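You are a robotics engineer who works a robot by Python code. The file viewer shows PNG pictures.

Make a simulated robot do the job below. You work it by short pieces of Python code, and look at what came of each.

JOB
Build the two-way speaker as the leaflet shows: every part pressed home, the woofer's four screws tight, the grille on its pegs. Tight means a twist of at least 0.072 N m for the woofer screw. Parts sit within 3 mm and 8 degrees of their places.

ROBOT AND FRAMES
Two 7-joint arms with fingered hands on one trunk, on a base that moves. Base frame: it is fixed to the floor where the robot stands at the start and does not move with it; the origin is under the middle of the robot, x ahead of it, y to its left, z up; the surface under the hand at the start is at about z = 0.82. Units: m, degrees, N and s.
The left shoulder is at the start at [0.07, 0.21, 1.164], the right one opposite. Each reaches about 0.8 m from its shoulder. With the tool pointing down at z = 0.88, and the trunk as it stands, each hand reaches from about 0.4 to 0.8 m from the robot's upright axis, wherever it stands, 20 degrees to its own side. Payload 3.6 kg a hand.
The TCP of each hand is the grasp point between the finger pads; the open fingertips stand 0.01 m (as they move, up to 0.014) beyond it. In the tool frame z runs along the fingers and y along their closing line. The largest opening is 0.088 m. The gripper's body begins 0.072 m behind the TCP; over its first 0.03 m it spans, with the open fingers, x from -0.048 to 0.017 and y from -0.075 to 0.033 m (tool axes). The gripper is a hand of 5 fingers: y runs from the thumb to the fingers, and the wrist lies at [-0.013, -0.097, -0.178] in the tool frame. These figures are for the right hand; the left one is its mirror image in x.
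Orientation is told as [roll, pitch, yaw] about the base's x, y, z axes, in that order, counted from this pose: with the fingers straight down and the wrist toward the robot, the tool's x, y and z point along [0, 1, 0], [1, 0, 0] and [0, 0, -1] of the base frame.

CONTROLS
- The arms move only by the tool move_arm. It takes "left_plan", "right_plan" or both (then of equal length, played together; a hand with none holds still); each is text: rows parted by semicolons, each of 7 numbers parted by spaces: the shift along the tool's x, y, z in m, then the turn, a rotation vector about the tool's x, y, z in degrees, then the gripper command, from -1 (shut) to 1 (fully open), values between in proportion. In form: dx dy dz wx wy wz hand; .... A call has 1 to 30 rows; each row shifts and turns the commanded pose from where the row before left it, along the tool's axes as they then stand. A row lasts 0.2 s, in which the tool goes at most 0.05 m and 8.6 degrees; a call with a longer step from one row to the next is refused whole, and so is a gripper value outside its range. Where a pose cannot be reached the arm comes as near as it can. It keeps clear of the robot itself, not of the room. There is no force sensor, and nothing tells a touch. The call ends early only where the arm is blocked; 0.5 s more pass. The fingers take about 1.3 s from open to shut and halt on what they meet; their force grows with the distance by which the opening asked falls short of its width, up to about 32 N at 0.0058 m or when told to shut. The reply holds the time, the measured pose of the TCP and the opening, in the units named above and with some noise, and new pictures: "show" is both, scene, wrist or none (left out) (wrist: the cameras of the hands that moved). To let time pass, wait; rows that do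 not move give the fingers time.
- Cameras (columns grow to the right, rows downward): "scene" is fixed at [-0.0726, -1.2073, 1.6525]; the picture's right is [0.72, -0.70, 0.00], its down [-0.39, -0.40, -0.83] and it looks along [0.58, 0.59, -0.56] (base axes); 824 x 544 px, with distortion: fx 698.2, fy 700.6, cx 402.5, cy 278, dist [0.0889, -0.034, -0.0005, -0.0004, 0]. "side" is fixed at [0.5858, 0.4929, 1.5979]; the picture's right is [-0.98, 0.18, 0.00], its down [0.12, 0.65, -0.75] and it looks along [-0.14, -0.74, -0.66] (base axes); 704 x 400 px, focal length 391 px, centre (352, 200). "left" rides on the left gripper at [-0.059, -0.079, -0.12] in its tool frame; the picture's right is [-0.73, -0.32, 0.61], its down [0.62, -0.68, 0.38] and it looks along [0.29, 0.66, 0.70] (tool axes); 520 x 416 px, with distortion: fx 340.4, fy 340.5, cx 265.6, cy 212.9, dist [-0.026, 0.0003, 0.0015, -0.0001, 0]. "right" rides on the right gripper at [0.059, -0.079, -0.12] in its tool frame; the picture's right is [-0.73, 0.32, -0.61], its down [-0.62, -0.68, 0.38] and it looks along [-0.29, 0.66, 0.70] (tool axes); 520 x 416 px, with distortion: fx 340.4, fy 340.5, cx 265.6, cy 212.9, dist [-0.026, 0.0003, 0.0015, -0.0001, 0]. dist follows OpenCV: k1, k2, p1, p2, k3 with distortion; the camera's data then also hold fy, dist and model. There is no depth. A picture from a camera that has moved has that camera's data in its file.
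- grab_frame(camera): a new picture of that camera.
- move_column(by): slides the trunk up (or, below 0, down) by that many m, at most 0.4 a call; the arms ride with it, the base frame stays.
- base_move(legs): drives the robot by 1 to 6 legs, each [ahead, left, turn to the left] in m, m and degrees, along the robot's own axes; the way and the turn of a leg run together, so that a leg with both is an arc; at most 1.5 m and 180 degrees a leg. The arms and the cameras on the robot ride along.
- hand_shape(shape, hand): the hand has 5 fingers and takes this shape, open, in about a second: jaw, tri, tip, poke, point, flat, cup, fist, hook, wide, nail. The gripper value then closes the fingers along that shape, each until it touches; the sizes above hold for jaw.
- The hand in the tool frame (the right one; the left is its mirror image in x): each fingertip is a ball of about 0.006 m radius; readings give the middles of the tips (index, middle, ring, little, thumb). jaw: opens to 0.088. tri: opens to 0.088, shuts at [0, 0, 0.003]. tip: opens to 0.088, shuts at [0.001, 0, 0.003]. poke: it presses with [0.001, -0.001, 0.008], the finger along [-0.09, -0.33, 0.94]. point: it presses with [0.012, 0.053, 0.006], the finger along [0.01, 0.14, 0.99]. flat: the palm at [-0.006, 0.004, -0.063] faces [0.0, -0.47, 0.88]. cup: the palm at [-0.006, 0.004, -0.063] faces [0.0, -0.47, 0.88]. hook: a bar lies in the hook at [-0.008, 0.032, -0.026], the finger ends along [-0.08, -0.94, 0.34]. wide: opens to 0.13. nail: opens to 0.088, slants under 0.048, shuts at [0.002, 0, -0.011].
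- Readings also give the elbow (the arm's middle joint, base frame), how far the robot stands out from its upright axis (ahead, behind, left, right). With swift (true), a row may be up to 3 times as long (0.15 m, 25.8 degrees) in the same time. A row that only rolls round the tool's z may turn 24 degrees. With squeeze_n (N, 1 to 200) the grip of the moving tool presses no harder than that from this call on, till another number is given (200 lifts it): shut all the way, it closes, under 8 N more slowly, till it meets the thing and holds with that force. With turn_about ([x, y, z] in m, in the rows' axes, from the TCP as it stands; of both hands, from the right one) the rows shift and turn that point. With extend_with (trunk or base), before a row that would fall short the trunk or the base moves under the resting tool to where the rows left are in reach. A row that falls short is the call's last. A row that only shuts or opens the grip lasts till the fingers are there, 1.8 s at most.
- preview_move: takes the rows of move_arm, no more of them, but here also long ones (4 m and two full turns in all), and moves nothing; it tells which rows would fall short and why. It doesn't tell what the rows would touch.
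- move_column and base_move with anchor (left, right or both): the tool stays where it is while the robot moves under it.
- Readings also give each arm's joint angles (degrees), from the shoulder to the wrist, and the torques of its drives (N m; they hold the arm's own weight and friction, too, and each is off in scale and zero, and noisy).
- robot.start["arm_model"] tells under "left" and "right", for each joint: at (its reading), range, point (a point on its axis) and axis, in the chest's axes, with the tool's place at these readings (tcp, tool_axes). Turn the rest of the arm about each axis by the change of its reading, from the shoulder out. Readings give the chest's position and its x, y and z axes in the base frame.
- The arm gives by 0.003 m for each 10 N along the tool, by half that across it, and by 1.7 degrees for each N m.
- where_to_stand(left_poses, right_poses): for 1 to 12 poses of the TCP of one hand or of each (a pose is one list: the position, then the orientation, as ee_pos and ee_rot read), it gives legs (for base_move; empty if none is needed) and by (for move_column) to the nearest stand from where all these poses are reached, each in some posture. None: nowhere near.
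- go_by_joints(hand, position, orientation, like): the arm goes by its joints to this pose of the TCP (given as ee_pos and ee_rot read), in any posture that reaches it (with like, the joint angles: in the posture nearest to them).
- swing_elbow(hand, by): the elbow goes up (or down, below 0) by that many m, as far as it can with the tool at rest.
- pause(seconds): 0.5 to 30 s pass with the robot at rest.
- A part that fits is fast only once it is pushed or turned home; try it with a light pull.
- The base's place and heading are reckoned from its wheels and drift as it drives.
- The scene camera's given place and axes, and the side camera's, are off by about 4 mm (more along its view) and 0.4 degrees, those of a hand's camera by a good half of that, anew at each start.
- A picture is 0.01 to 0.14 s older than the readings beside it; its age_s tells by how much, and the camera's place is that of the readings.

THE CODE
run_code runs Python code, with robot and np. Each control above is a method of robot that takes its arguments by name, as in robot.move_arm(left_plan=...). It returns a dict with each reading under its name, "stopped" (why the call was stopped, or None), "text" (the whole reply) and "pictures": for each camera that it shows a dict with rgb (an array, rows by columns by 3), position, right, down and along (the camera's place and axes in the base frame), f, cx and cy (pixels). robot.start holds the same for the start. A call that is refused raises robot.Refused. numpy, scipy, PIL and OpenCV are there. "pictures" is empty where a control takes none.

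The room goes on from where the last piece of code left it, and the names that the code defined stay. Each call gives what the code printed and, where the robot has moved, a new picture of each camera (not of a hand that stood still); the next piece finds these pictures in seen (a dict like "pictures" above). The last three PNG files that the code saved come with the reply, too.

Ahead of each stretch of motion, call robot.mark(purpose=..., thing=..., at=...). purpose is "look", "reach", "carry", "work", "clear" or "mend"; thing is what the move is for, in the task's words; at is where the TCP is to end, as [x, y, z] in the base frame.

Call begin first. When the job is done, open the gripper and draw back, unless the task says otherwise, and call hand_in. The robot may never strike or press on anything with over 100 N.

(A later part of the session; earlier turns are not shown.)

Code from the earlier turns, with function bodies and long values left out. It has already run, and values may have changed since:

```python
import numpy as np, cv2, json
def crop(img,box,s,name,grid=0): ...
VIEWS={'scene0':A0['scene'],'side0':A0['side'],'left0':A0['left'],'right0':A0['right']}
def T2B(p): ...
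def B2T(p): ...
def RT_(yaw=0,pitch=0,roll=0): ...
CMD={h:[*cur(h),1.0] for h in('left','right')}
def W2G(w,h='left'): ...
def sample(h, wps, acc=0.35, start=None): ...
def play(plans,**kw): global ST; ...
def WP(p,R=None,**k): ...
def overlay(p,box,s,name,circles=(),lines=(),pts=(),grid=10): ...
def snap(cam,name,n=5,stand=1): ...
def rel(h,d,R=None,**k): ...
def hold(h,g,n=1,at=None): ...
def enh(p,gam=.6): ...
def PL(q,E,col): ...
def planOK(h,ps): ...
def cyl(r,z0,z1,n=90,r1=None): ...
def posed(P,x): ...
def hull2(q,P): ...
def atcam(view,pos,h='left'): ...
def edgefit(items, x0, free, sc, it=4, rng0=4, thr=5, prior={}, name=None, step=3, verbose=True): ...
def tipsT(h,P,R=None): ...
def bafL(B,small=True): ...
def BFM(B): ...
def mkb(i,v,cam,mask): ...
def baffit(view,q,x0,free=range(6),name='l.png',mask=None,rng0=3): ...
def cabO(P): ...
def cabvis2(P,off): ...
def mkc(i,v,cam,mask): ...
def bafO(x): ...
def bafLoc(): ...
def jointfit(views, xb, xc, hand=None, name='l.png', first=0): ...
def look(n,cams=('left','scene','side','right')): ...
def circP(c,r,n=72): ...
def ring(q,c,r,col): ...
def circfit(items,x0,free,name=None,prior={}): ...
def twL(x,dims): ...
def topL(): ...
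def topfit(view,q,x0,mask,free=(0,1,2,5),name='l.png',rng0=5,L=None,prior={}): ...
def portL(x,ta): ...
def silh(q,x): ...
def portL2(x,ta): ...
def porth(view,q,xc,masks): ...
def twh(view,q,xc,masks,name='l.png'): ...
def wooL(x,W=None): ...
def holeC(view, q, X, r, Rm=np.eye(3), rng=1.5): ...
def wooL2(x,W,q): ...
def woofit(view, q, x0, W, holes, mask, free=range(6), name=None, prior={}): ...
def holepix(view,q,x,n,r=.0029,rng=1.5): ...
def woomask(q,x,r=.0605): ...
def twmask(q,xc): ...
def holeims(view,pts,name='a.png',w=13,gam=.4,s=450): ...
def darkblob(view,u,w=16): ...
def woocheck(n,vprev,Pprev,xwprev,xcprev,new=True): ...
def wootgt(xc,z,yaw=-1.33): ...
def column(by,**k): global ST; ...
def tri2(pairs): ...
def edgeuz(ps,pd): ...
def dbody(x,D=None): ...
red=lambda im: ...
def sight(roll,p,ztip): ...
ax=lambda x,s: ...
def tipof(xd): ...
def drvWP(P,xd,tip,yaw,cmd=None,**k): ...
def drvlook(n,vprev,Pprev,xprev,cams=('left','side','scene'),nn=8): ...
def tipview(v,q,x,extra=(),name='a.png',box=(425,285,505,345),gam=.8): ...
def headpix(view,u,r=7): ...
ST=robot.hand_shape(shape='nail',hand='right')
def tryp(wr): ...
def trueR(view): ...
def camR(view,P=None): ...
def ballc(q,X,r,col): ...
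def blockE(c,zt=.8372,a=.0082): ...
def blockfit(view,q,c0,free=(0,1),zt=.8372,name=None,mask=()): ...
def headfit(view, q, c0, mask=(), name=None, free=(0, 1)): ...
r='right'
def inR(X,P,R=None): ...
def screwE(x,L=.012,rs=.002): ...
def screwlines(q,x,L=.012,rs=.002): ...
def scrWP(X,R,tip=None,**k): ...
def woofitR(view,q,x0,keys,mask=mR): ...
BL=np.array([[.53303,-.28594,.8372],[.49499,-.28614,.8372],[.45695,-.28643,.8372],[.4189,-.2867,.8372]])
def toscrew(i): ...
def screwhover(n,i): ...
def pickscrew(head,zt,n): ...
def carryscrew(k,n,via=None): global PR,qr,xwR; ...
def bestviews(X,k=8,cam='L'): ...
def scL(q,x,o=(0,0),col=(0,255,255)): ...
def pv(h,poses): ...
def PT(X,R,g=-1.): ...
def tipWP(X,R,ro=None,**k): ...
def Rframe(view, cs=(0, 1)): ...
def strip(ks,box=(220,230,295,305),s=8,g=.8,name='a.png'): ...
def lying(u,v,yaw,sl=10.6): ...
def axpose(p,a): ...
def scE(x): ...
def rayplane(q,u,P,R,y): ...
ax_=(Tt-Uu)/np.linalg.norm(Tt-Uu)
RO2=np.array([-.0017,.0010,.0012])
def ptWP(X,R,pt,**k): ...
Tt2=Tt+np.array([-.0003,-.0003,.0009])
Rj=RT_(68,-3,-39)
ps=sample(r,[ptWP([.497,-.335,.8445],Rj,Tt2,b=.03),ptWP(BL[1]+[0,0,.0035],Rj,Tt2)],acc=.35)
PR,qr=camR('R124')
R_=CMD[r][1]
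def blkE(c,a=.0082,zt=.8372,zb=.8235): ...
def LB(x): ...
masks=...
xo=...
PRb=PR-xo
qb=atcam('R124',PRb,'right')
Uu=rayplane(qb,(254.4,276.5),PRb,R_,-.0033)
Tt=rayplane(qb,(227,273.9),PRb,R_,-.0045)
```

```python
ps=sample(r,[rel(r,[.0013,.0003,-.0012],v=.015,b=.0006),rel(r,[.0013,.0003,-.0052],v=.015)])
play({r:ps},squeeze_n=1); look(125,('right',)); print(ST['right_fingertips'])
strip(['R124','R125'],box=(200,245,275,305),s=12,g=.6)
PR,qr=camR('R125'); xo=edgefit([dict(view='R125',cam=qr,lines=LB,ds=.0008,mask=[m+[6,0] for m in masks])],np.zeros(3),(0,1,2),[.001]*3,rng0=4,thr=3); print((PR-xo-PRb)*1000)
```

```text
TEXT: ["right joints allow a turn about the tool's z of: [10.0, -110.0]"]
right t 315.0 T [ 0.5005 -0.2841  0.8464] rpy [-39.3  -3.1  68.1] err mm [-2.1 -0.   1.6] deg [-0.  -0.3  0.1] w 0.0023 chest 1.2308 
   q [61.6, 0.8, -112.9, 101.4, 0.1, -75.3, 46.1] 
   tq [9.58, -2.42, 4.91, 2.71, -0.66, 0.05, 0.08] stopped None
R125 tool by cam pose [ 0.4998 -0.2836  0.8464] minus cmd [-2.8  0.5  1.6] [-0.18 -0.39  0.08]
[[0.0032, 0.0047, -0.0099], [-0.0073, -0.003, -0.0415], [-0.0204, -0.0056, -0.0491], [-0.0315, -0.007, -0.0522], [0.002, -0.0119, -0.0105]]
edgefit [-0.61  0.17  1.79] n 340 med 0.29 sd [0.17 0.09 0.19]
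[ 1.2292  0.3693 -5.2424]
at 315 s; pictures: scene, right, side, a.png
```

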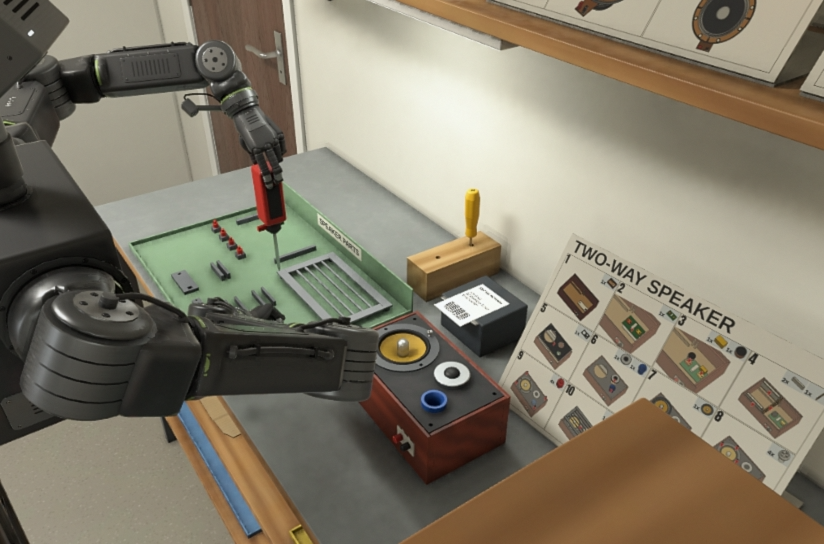

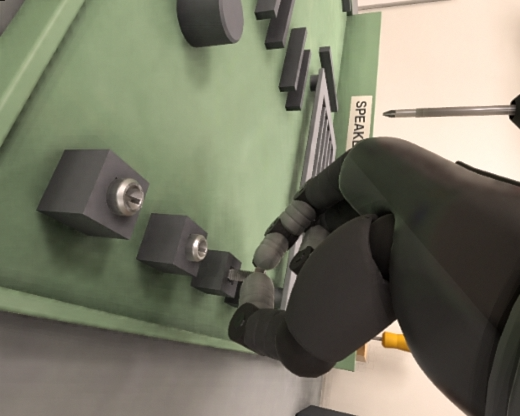

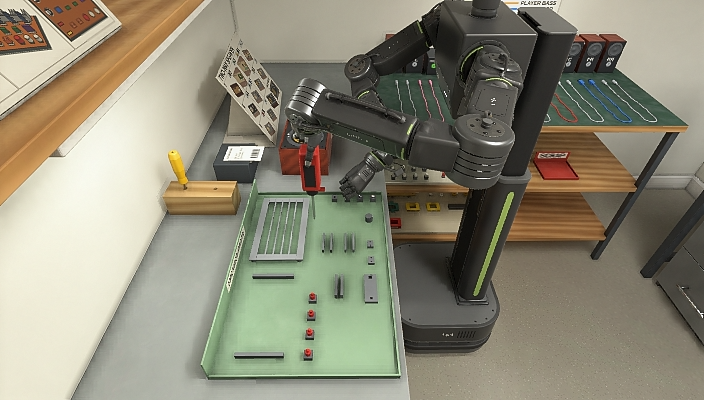

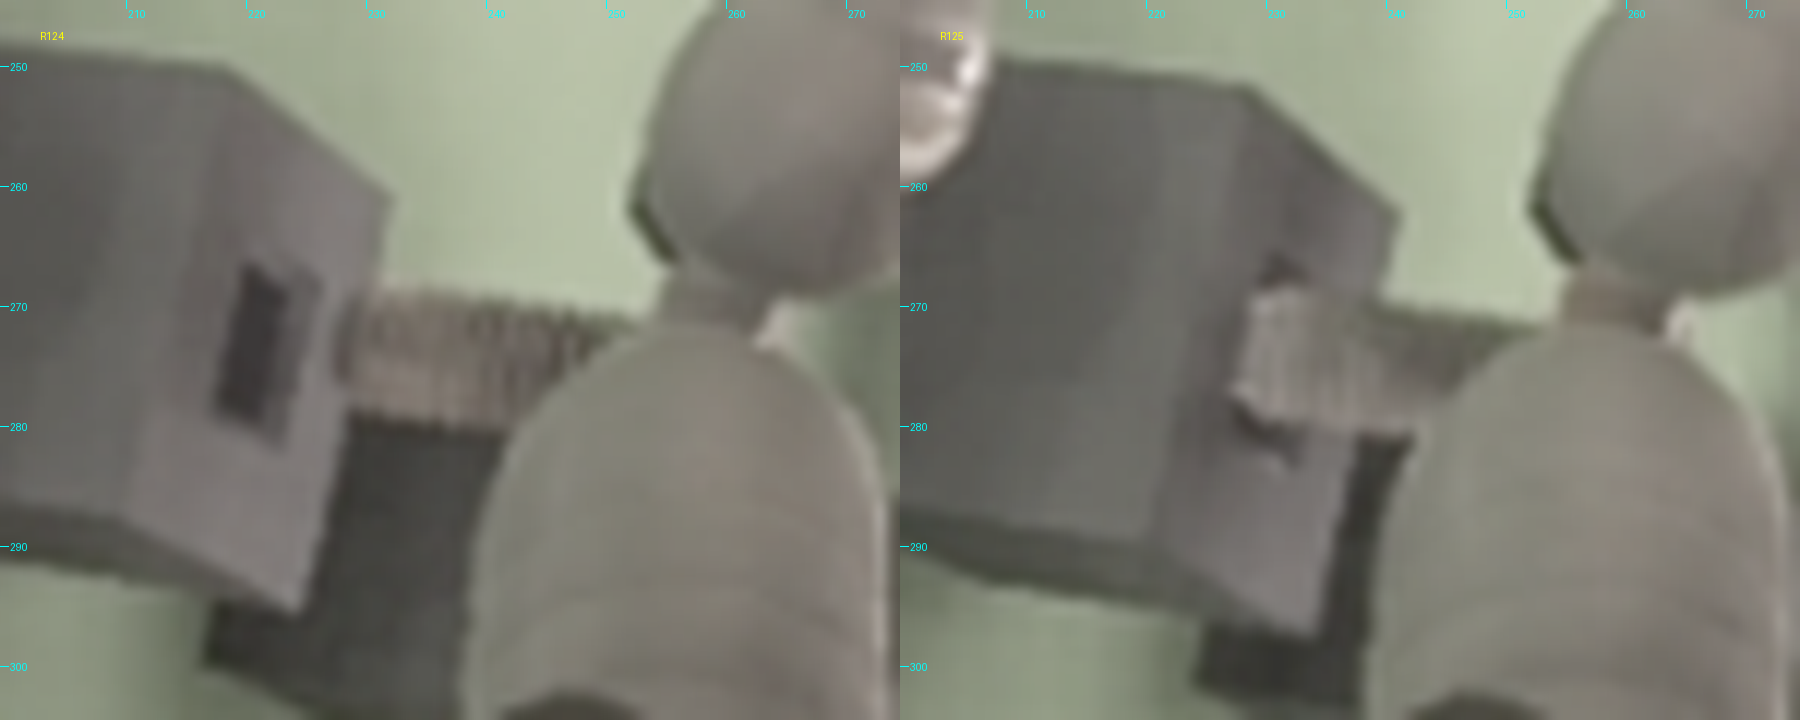

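```python
g13=W2G(.0145,r)
ps=sample(r,[rel(r,[0,0,-.004],v=.015)]); ps+=hold(r,g13,1,at=ps[-1])
play({r:ps},squeeze_n=2); snap('right','R126c',n=3)
strip(['R125','R126c'],box=(200,235,290,315),s=10,g=.6)
```

```text
TEXT: ["right joints allow a turn about the tool's z of: [10.0, -110.0]"]
right t 316.5 T [ 0.5007 -0.2828  0.8417] rpy [-39.2  -3.1  68.1] err mm [-1.9  1.3  0.9] deg [ 0.  -0.2  0.1] w 0.0152 chest 1.2308 
   q [61.1, 0.7, -113.2, 100.7, -0.3, -74.8, 46.2] 
   tq [10.35, -3.57, 5.13, 2.55, -0.58, -0.01, 0.02] stopped None
R126c tool by cam pose [ 0.5014 -0.2824  0.8411] minus cmd [-1.2  1.7  0.4] [-0.06 -0.36  0.06]
at 317 s; pictures: scene, right, side, a.png
```

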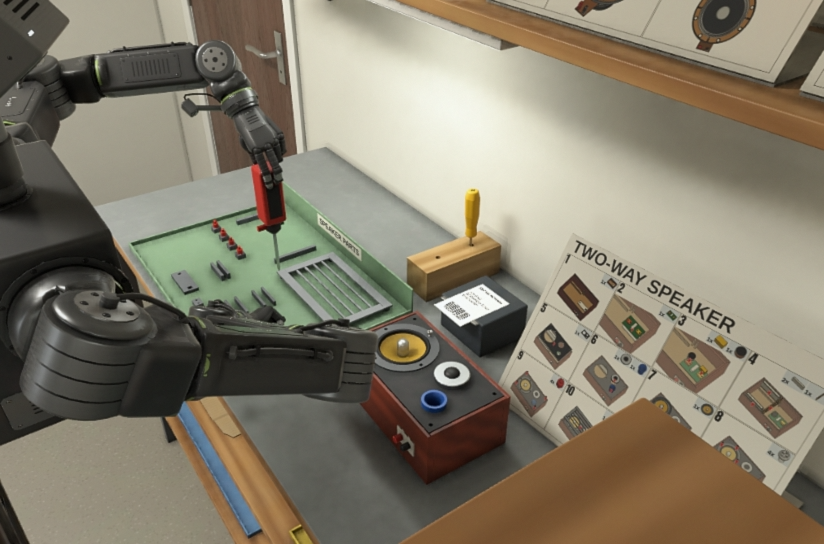

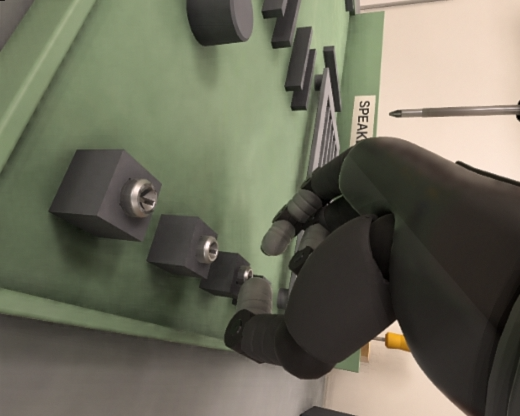

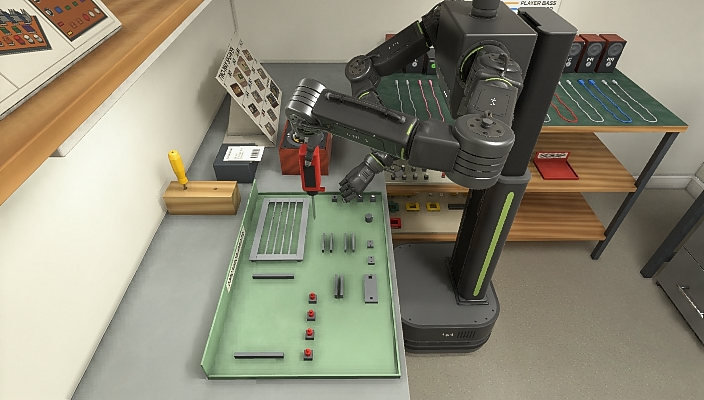

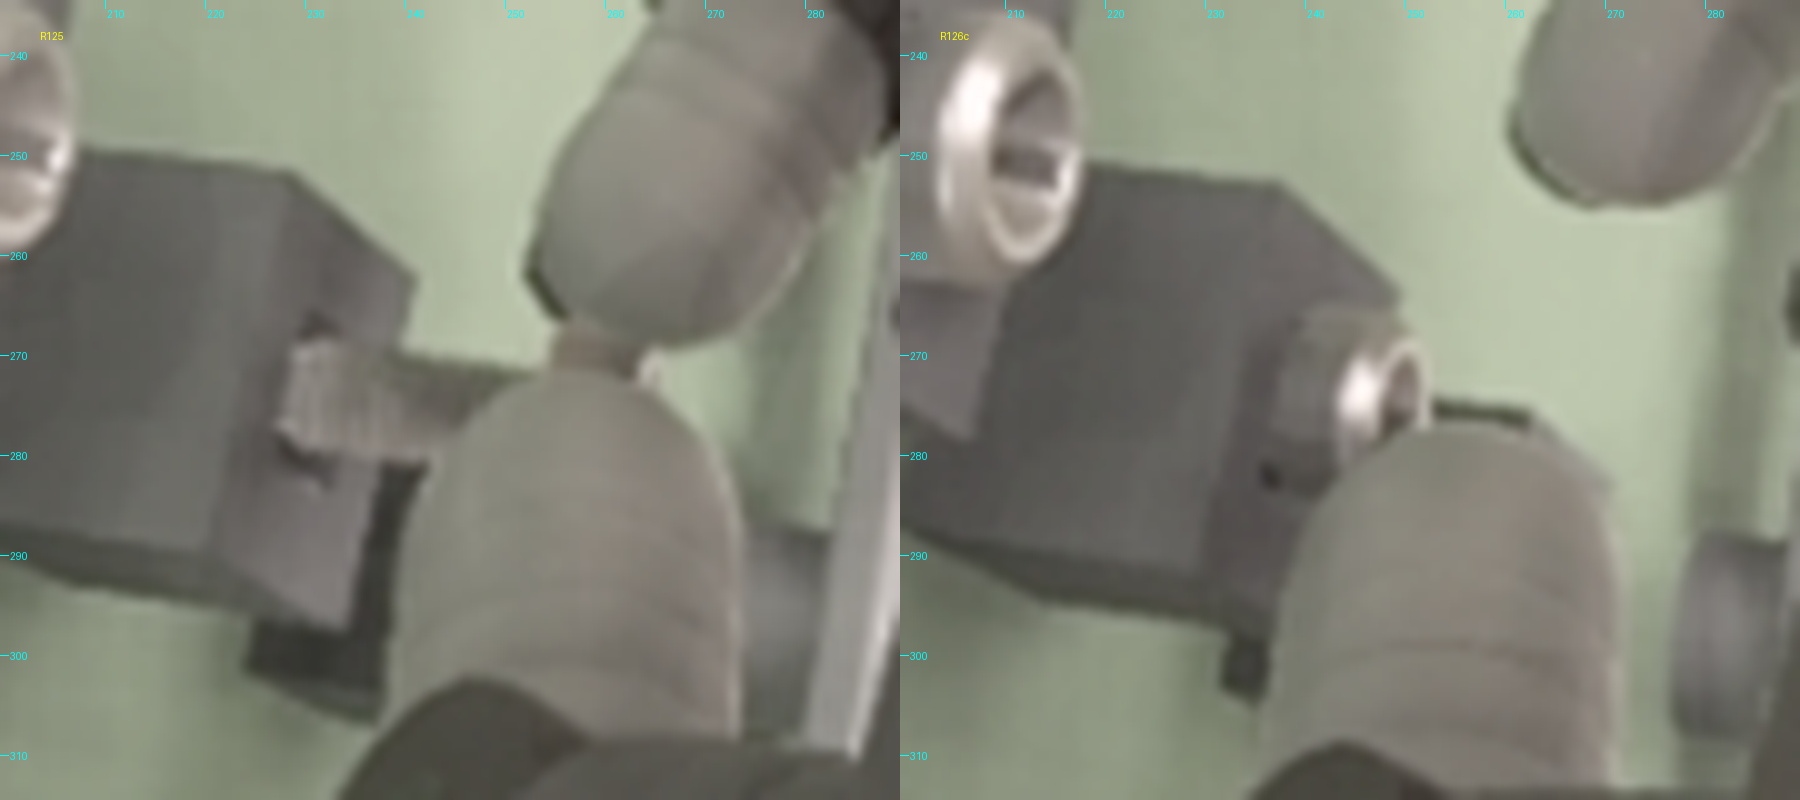

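```python
RO2=np.array([-.0013,.0008,.0002]); Rr=RT_(45)
PIN=np.array([.0024,-.0015,-.0043])   # where the head's underside centre should lie in the tool frame
robot.mark(purpose='reach',thing='woofer screw',at=list(ptWP(BL[1],Rr,PIN)['p']))
ps=sample(r,[tipWP(BL[1]+[0,0,.016],RT_(60,-2,-25),b=.002),tipWP(BL[1]+[0,0,.014],RT_(48,0,-5),b=.002),ptWP(BL[1]+[0,0,.003],Rr,PIN)]); print(len(ps))
if planOK(r,ps): play({r:ps},squeeze_n=2)
look(126,('right','left'))
HANDM=np.array([(232,282),(250,262),(250,240),(262,222),(285,195),(305,168),(355,135),(420,138),(520,170),(520,416),(330,416),(300,385),(245,375),(218,345),(222,318)],float)
def blocksfit(view,name=None,sel=(0,1,2,3),free=(0,1,2)):
    P,q=camR(view); c=B2T(q['position'])
    def E1(i):
        E=blockE(BL[i]); out=E[:4]; d=c-BL[i]; vis=[d[1]<-.009,d[0]>.009,d[1]>.009,d[0]<-.009]
        for j in range(4):
            if vis[j]: out.append(E[4+j])
            if vis[j]!=vis[j-1]: out.append(E[8+j])
        return out
    E=np.array([e for i in sel for e in E1(i)])
    ms=[HANDM]+[hull2(q,posed(cyl(.005,0,.0038,24),np.r_[BL[i],0,0,0])) for i in sel]
    xo=edgefit([dict(view=view,cam=q,lines=lambda x:E+x[:3],ds=.0008,mask=ms)],np.zeros(3),free,[.001]*3,rng0=5,thr=3,name=name)
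    P=P-xo; return P,atcam(view,P,'right')
for v,i in(('R103',0),('R104',0),('R105',0),('R110',1),('R111c',1),('R126',1)):
    P,q=blocksfit(v,'c.png' if v=='R126' else None); print(v,inR(BL[i],P,VIEWS[v]['cmd'][1]),(P-B2T(VIEWS[v]['cmd'][0]))*1000)
PR,qr=P,q; tp=tipsT(r,PR)
overlay(enh(VIEWS['R126'],.8),(215,225,295,305),12,'a.png',lines=scL(qr,np.r_[BL[1],0,0,0])[2:]+[ballc(qr,tp[j],.006,(255,255,0)) for j in(0,4)],grid=5)
```

```text
10
TEXT: ["right joints allow a turn about the tool's z of: [70.0, -120.0]"]
right t 318.8 T [ 0.4964 -0.2872  0.8356] rpy [ 0.   0.1 45.3] err mm [-2.6  0.4 -0.1] deg [-0.1  0.1  0.3] w 0.0152 chest 1.2315 
   q [55.3, 9.4, -95.4, 99.4, 23.7, -62.7, 57.1] 
   tq [10.27, -2.33, 5.47, 3.12, -0.31, 0.25, -0.01] stopped None
L126 tool by cam pose [ 0.574  -0.1339  1.0959] minus cmd [-0.9  0.7 -1.7] [-0.41 -0.21  0.17]
R126 tool by cam pose [ 0.4978 -0.2848  0.8369] minus cmd [-1.3  2.8  1.2] [-0.17 -0.08  0.25]
edgefit [-0.1  -0.19  0.36] n 348 med 0.19 sd [0.07 0.07 0.24]
R103 [ 1.7815 -1.3836  1.9177] [-1.7037  1.2112  1.0986]
edgefit [-0.34 -0.94  0.17] n 324 med 0.18 sd [0.07 0.07 0.25]
R104 [ 2.3222 -1.8226 -4.4198] [-1.011   1.1393  3.0611]
edgefit [-0.29  0.74  0.95] n 334 med 0.21 sd [0.07 0.07 0.25]
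R105 [ 2.1151 -2.5756 -4.5109] [-0.625   1.8182  2.9701]
edgefit [-0.1  -0.17 -0.08] n 350 med 0.12 sd [0.07 0.08 0.25]
R110 [ 2.2224 -1.0535  3.8389] [-1.2514  1.717   0.8389]
edgefit [-0.59 -0.27  0.02] n 328 med 0.15 sd [0.07 0.07 0.25]
R111c [ 1.6552 -1.9512 -3.7329] [-0.9469  1.6921  2.4271]
edgefit [0.02 0.81 0.15] n 342 med 0.17 sd [0.07 0.08 0.25]
R126 [ 1.953  -0.9977 -1.0993] [-1.9713  0.7609  0.4007]
at 319 s; pictures: scene, right, side, c.png, a.png
```

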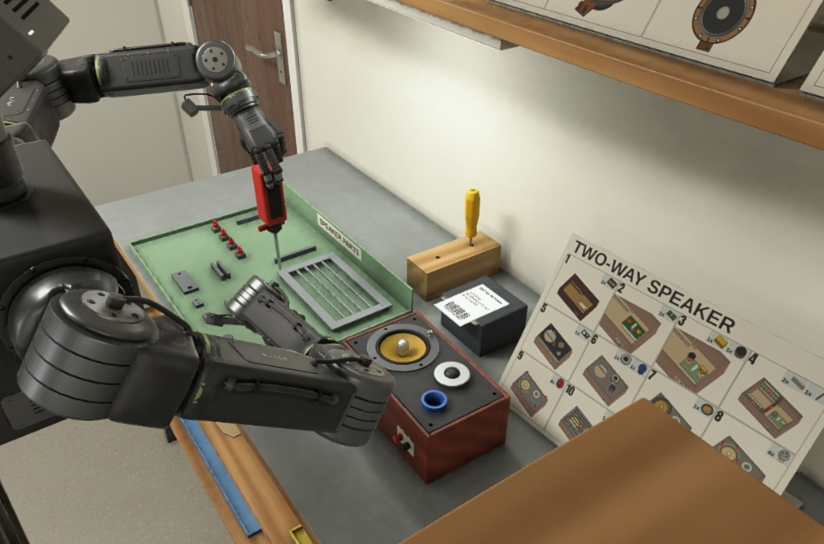

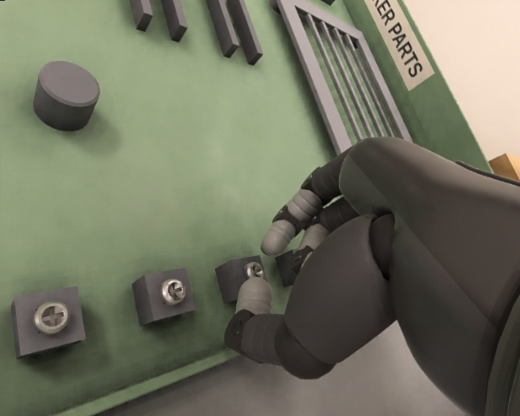

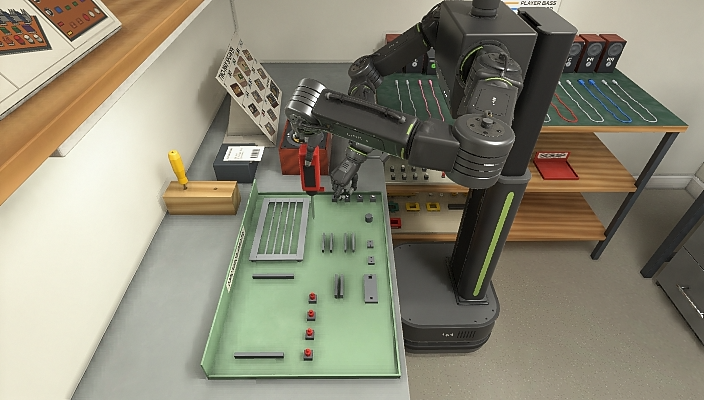

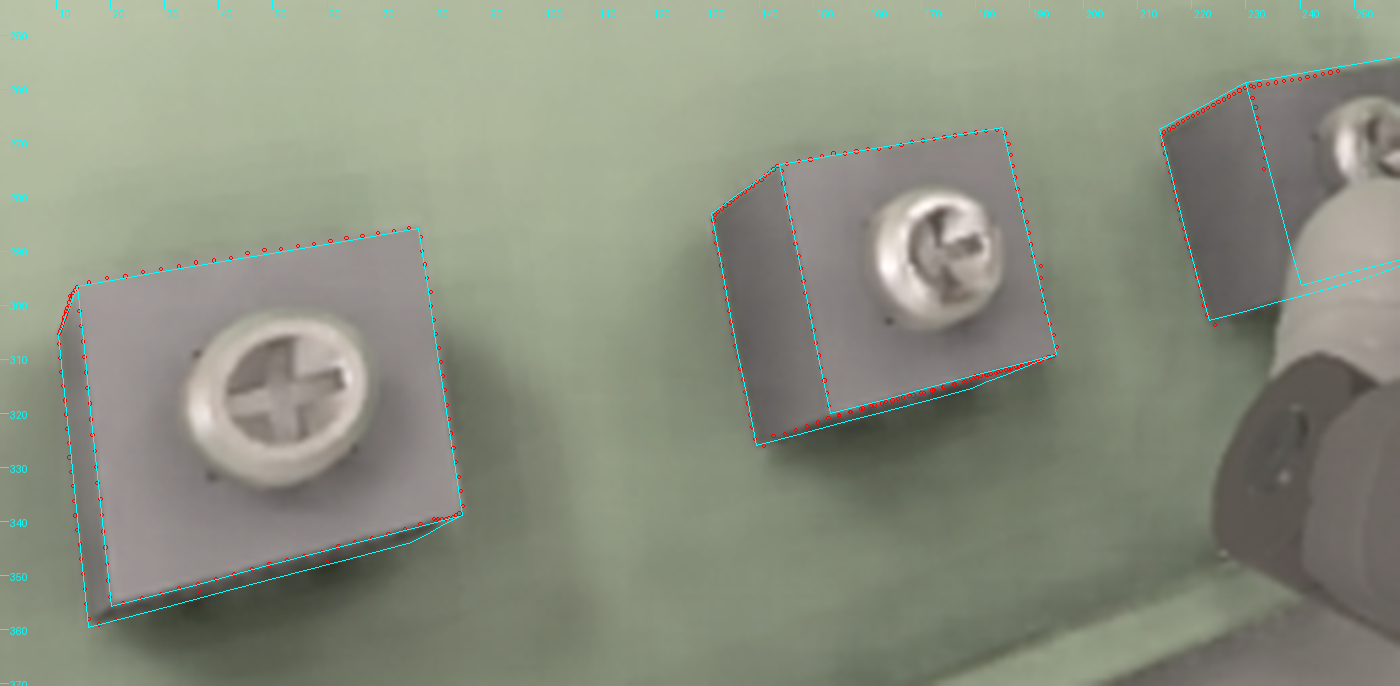

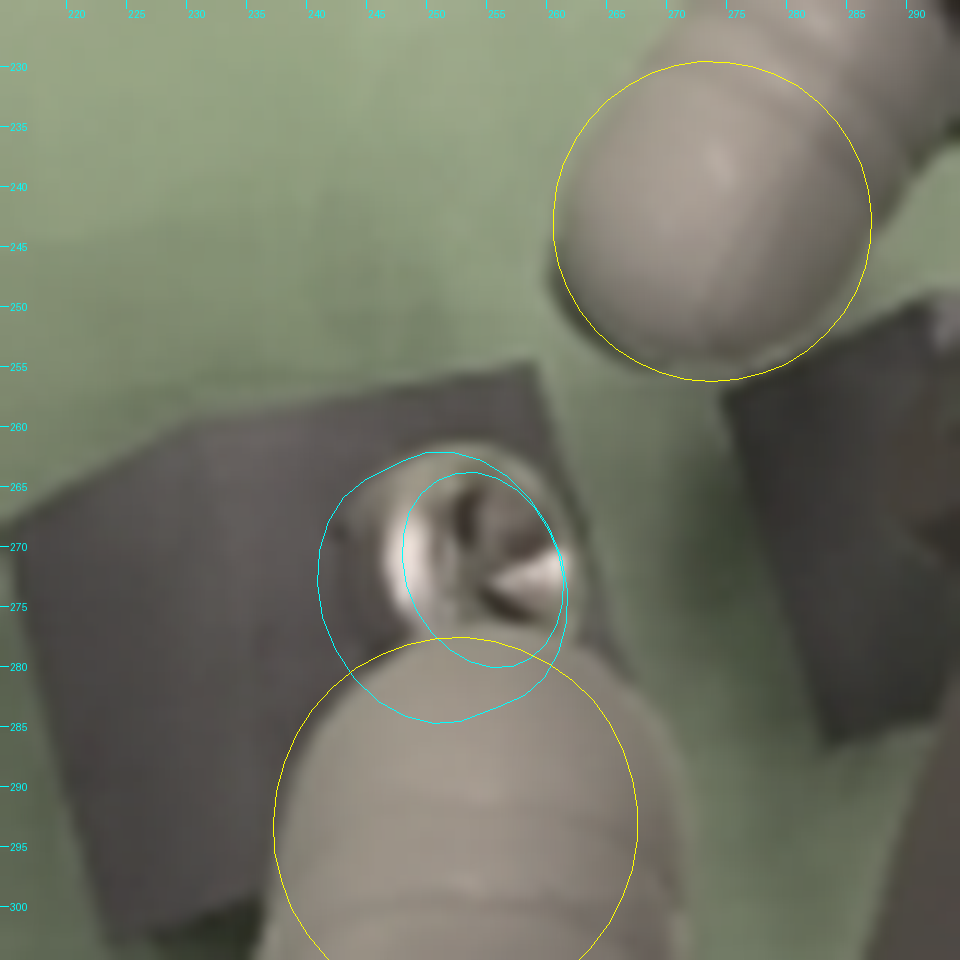

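```python
def pick2(head,zt,n,tx=2.15,ty=-1.9,tz=-3.8):
    dt=np.array([head[0]-tx,head[1]-ty,0])/1000; d=B2T(CMD[r][1]@dt); dz=-(zt-tz)/1000; print('shift',d*1000,dz*1000)
    ps=sample(r,[rel(r,d+[0,0,dz*.4],v=.02,b=.0007),rel(r,d+[0,0,dz],v=.02)]); ps+=hold(r,-1.,1,at=ps[-1])
    play({r:ps},squeeze_n=3); snap('right','R%dc'%n,n=3); print(ST['right_fingertips'][0],ST['right_fingertips'][4])
    robot.mark(purpose='carry',thing='woofer screw',at=list(CMD[r][0]+[0,0,.009]))
    play({r:sample(r,[rel(r,[0,0,.009],v=.03)])},squeeze_n=1)
    look(n,('right',)); print(ST['right_fingertips'][0],ST['right_fingertips'][4])
    strip(['R%dc'%n,'R%d'%n],box=(215,240,285,300),s=12)
pick2((1.75,-.6),-1.1,127)
```

```text
shift [ 1.2021  0.6364 -0.    ] -2.6999999999999997
TEXT: ["right joints allow a turn about the tool's z of: [70.0, -120.0]"]
right t 320.6 T [ 0.4966 -0.2867  0.8353] rpy [ 0.   0.  45.3] err mm [-3.6  0.2  2.3] deg [ 0.  -0.   0.3] w 0.0029 chest 1.2315 
   q [55.2, 9.3, -95.4, 98.8, 23.7, -62.2, 56.9] 
   tq [10.13, -2.45, 4.47, 2.82, -0.19, 0.24, 0.01] stopped None
R127c tool by cam pose [ 0.499  -0.2857  0.8352] minus cmd [-1.3  1.2  2.2] [-0.1  -0.03  0.28]
[0.0031, 0.0057, -0.0099] [0.0008, -0.011, -0.0114]
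TEXT: ["right joints allow a turn about the tool's z of: [20.0, -120.0]"]
right t 321.6 T [ 0.4962 -0.2874  0.8432] rpy [ 0.   0.  45.3] err mm [-4.  -0.5  1.2] deg [ 0.  -0.   0.3] w 0.0023 chest 1.2315 
   q [55.8, 9.6, -94.8, 100.2, 24.4, -63.5, 56.9] 
   tq [10.83, -3.16, 5.37, 3.07, -0.22, 0.29, 0.0] stopped None
R127 tool by cam pose [ 0.4974 -0.2861  0.8436] minus cmd [-2.8  0.8  1.6] [-0.11 -0.12  0.31]
[0.0031, 0.0057, -0.0099] [0.0021, -0.0107, -0.0113]
at 322 s; pictures: scene, right, side, a.png
```

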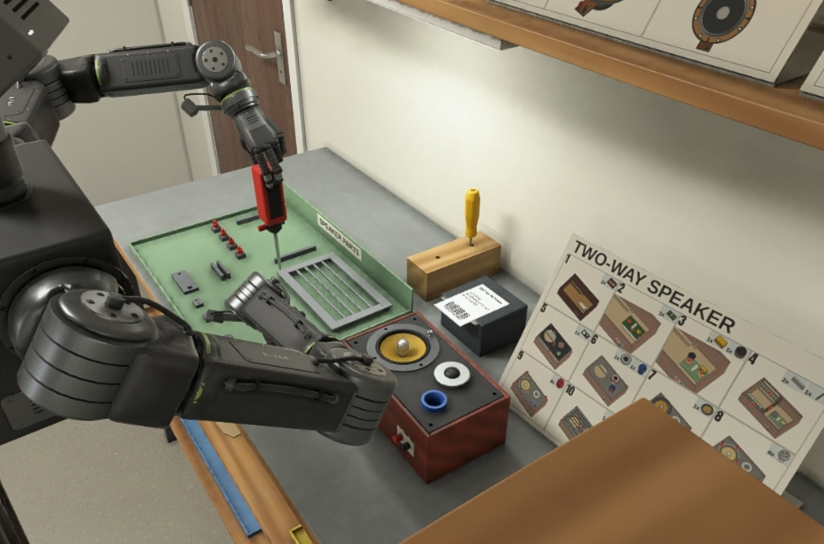

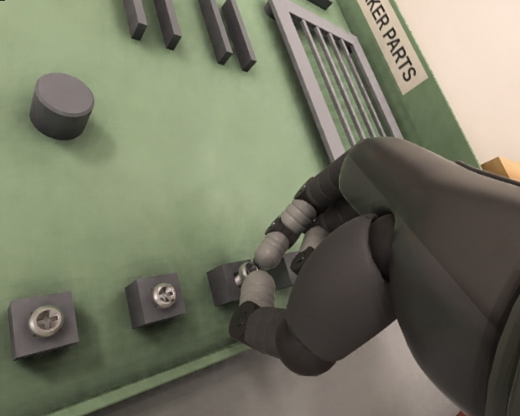

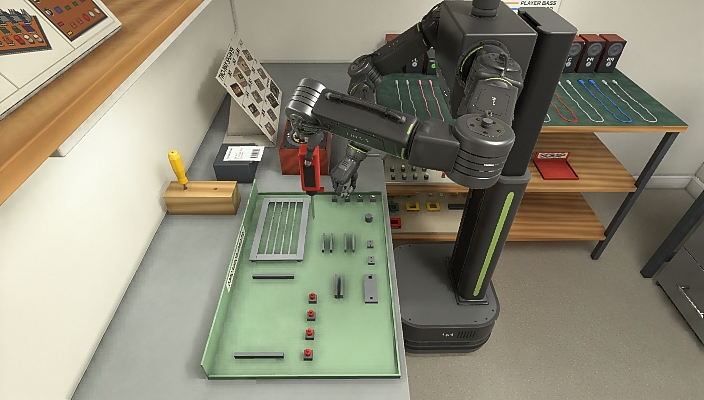

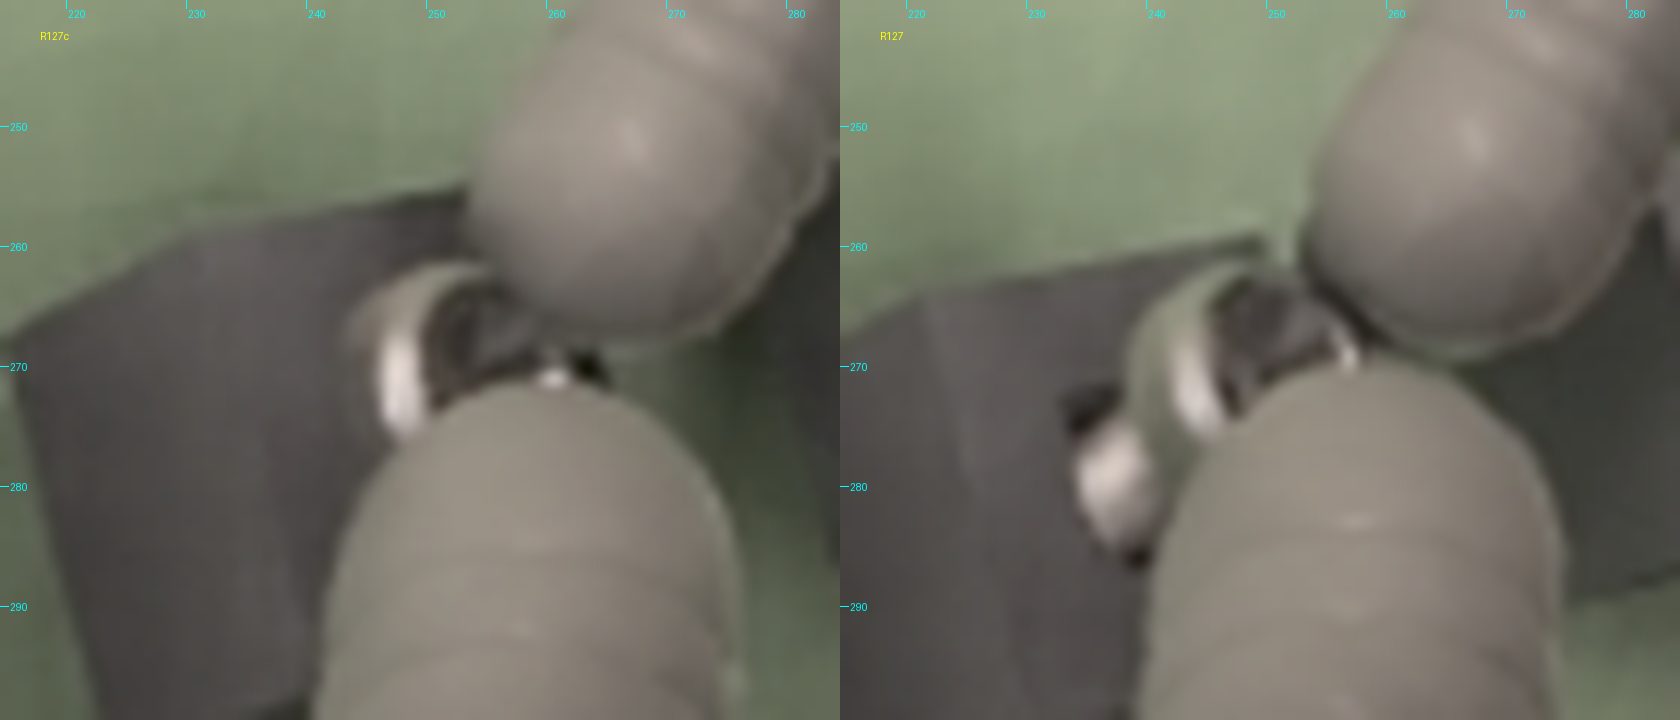

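```python
for v in('R127c','R127'):
    P,q=blocksfit(v); print(v,inR(BL[1],P,VIEWS[v]['cmd'][1]),(P-B2T(VIEWS[v]['cmd'][0]))*1000)
ST=robot.pause(seconds=2); snap('right','R127b',n=5); print(ST['right_fingertips'][0],ST['right_fingertips'][4],ST['right_width'])
strip(['R127','R127b','R107'],box=(222,245,277,295),s=12)
```

```text
edgefit [-0.26  0.58  0.97] n 341 med 0.18 sd [0.07 0.08 0.24]
R127c [ 2.6464 -1.7019 -2.9071] [-2.1851  0.1321  1.2929]
edgefit [-0.73  0.2   0.4 ] n 358 med 0.21 sd [0.07 0.08 0.26]
R127 [ 2.394  -1.2291  5.793 ] [-2.6979 -0.0237  0.993 ]
R127b tool by cam pose [ 0.4975 -0.2861  0.8435] minus cmd [-2.8  0.9  1.5] [-0.11 -0.11  0.3 ]
[0.0031, 0.0057, -0.0099] [0.0028, -0.0115, -0.011] 0.0017
at 324 s; pictures: scene, side, a.png
```

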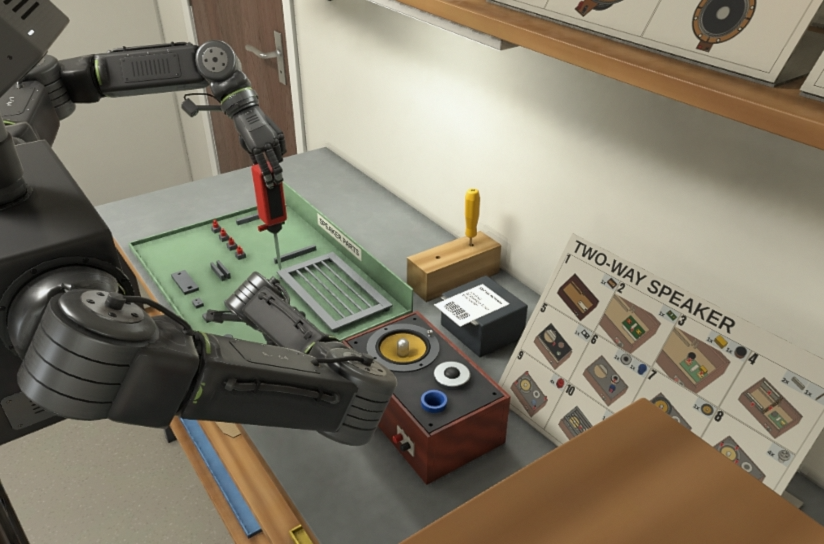

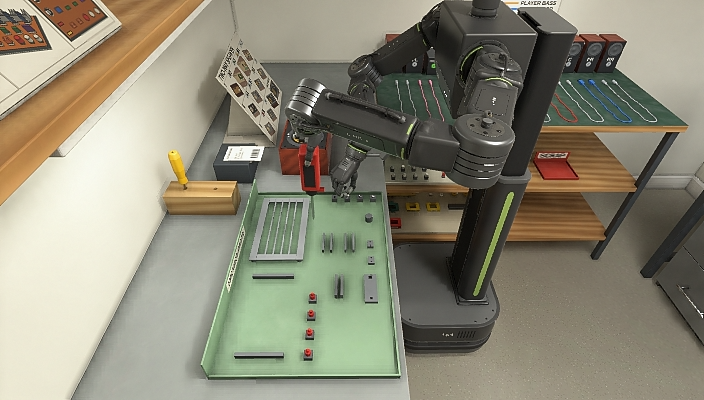

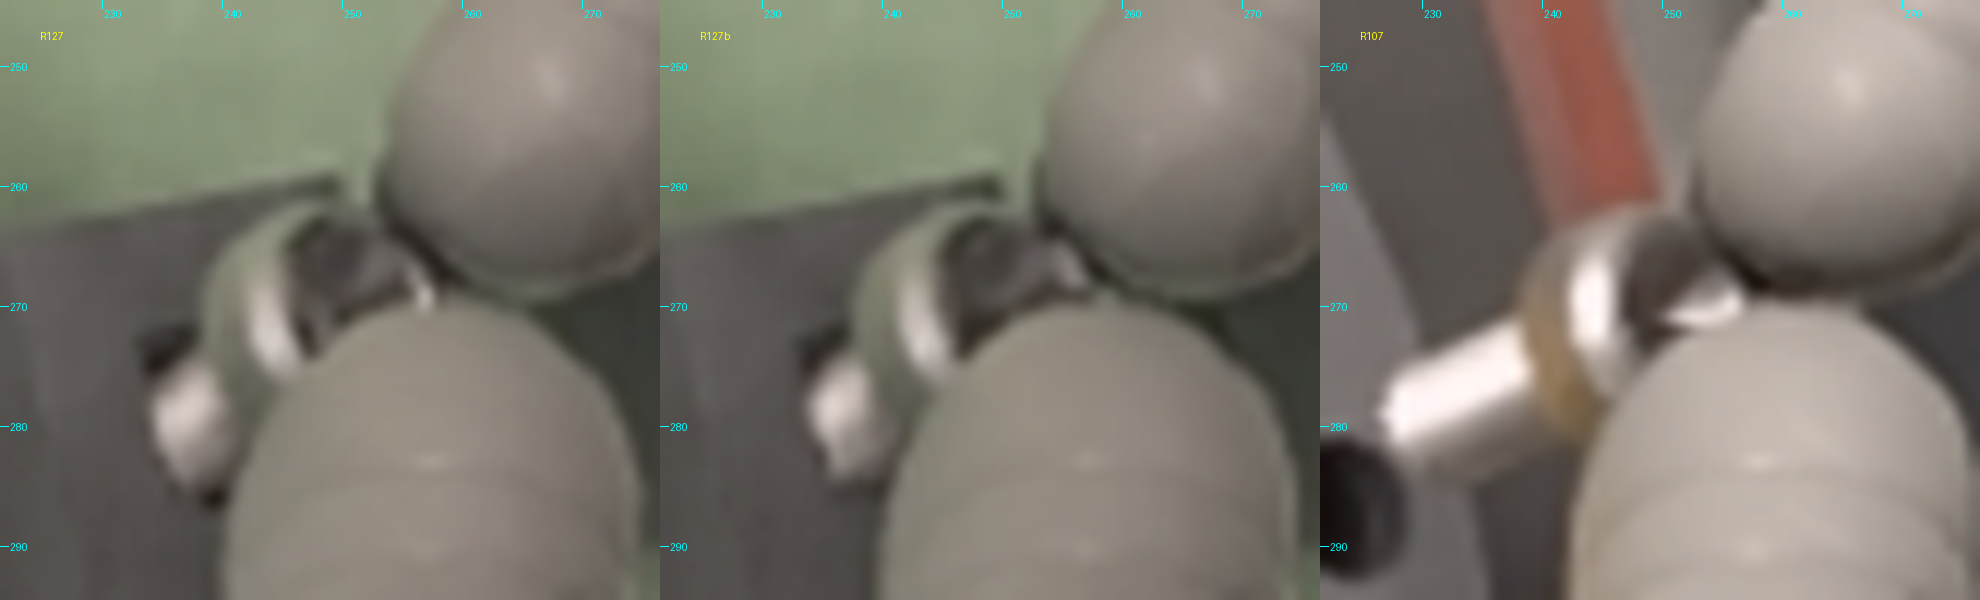

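```python
robot.mark(purpose='mend',thing='woofer screw',at=list(CMD[r][0]+[0,0,-.009]))
d=B2T(CMD[r][1]@np.array([.0013,.0003,0]))
ps=sample(r,[rel(r,[0,0,-.006],v=.03)]); ps+=hold(r,W2G(.013,r),1,at=ps[-1]); play({r:ps},squeeze_n=1)
play({r:sample(r,[rel(r,d+[0,0,-.002],v=.015)])},squeeze_n=1); look(128,('right',))
PR,qr=blocksfit('R128'); print(inR(BL[1],PR),ST['right_fingertips'][0],ST['right_fingertips'][4])
overlay(enh(VIEWS['R128'],.8),(215,225,295,305),12,'a.png',lines=scL(qr,np.r_[BL[1],0,0,0])[2:],grid=5)
```

```text
TEXT: ["right joints allow a turn about the tool's z of: [70.0, -120.0]"]
right t 325.0 T [ 0.4981 -0.2852  0.836 ] rpy [ 0.   0.  45.3] err mm [-2.2  1.8 -0. ] deg [ 0.  -0.   0.3] w 0.0112 chest 1.2315 
   q [55.3, 9.4, -95.0, 99.2, 23.9, -62.6, 56.7] 
   tq [10.66, -2.46, 5.1, 3.08, -0.31, 0.29, 0.05] stopped None
TEXT: ["right joints allow a turn about the tool's z of: [60.0, -120.0]"]
right t 325.8 T [ 0.4959 -0.2865  0.834 ] rpy [ 0.   0.  45.3] err mm [-3.7 -0.7 -0. ] deg [ 0.  -0.   0.3] w 0.0112 chest 1.2315 
   q [55.0, 9.3, -95.2, 99.0, 23.5, -62.5, 56.8] 
   tq [10.23, -2.24, 5.15, 3.47, -0.37, 0.26, 0.07] stopped None
R128 tool by cam pose [ 0.4975 -0.2845  0.8355] minus cmd [-2.   1.3  1.5] [-0.05 -0.11  0.25]
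edgefit [-0.99  0.6  -0.06] n 325 med 0.22 sd [0.07 0.08 0.25]
[ 1.8786 -1.9379 -2.4079] [0.0022, 0.0125, -0.0099] [0.0025, -0.0127, -0.011]
at 326 s; pictures: scene, right, side, a.png
```

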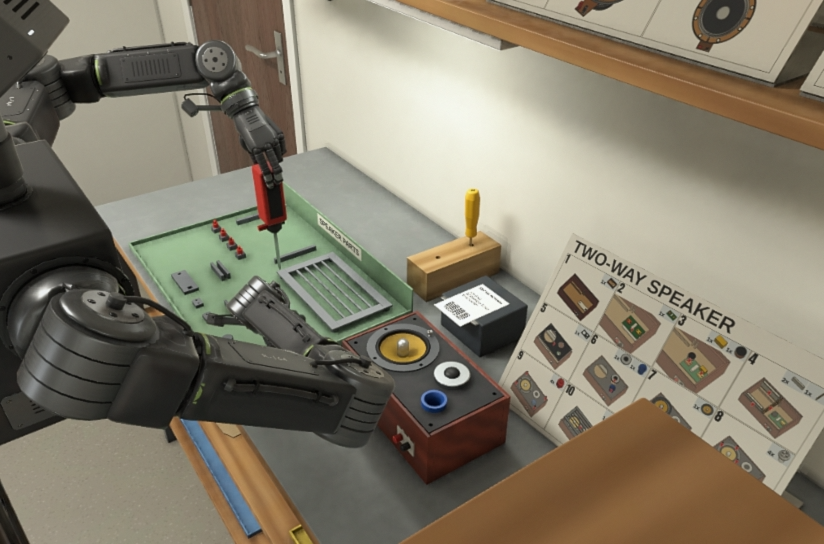

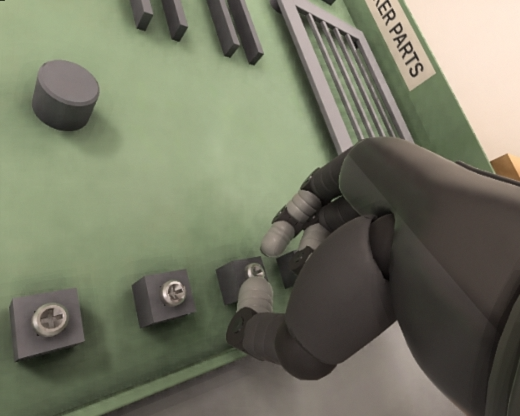

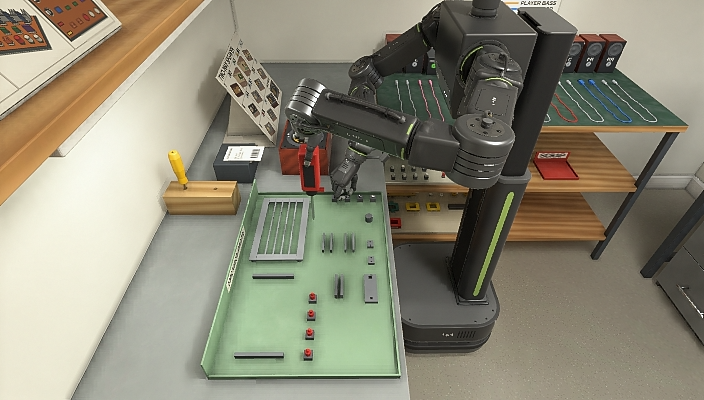

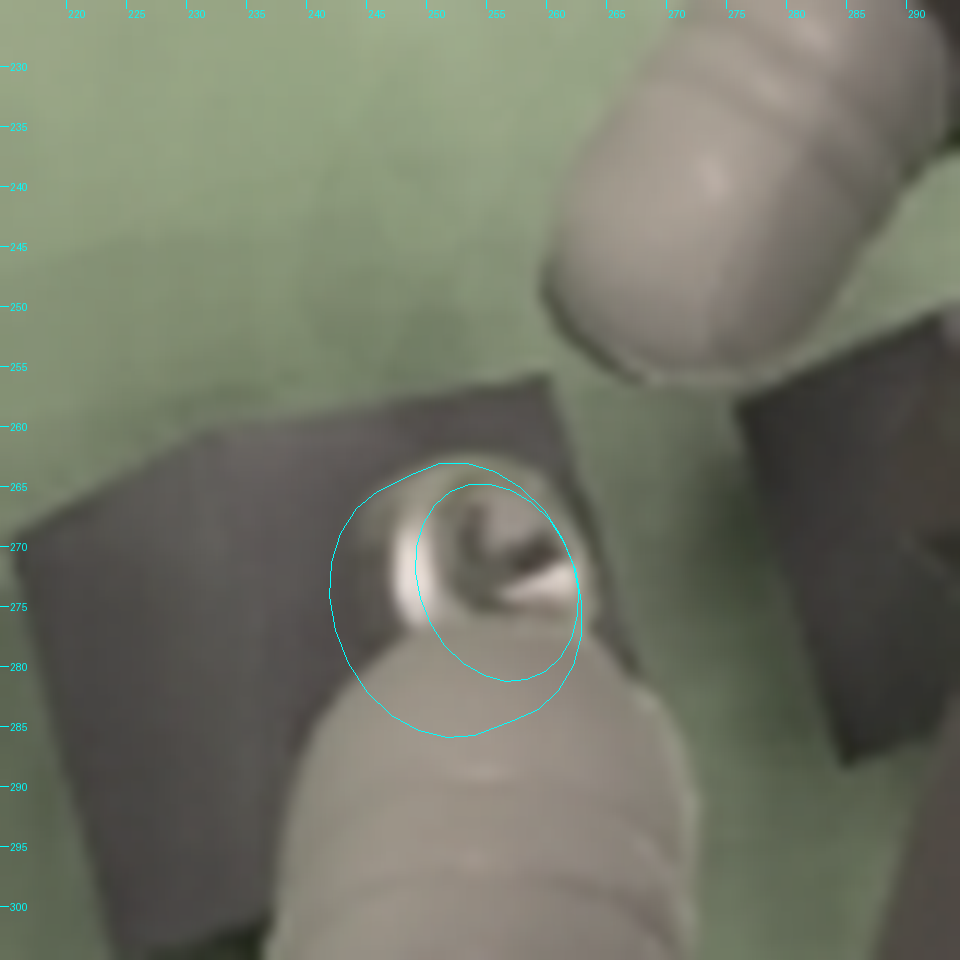

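```python
d=B2T(CMD[r][1]@np.array([.0009,0,0]))
ps=sample(r,[rel(r,d+[0,0,-.0017],v=.015)]); ps+=hold(r,-1.,1,at=ps[-1]); play({r:ps},squeeze_n=1); snap('right','R129c',n=5)
PR,qr=blocksfit('R129c'); print(inR(BL[1],PR),ST['right_fingertips'][0],ST['right_fingertips'][4])
strip(['R127c','R129c','R105'],box=(232,240,287,295),s=12)
```

```text
TEXT: ["right joints allow a turn about the tool's z of: [60.0, -120.0]"]
right t 331.0 T [ 0.4959 -0.2867  0.8337] rpy [ 0.   0.  45.3] err mm [-3.  -1.5  1.4] deg [ 0.  -0.   0.3] w 0.0094 chest 1.2315 
   q [54.8, 9.1, -95.2, 98.7, 23.3, -62.4, 56.8] 
   tq [10.56, -3.11, 5.18, 3.18, -0.37, 0.34, 0.02] stopped None
R129c tool by cam pose [ 0.4966 -0.284   0.8324] minus cmd [-2.3  1.2  0.1] [-0.16 -0.1   0.22]
edgefit [-0.75 -0.25 -0.37] n 326 med 0.19 sd [0.07 0.08 0.25]
[ 0.6457 -2.1733 -3.7624] [0.0032, 0.0101, -0.0113] [0.0007, -0.0111, -0.012]
at 332 s; pictures: scene, side, a.png
```

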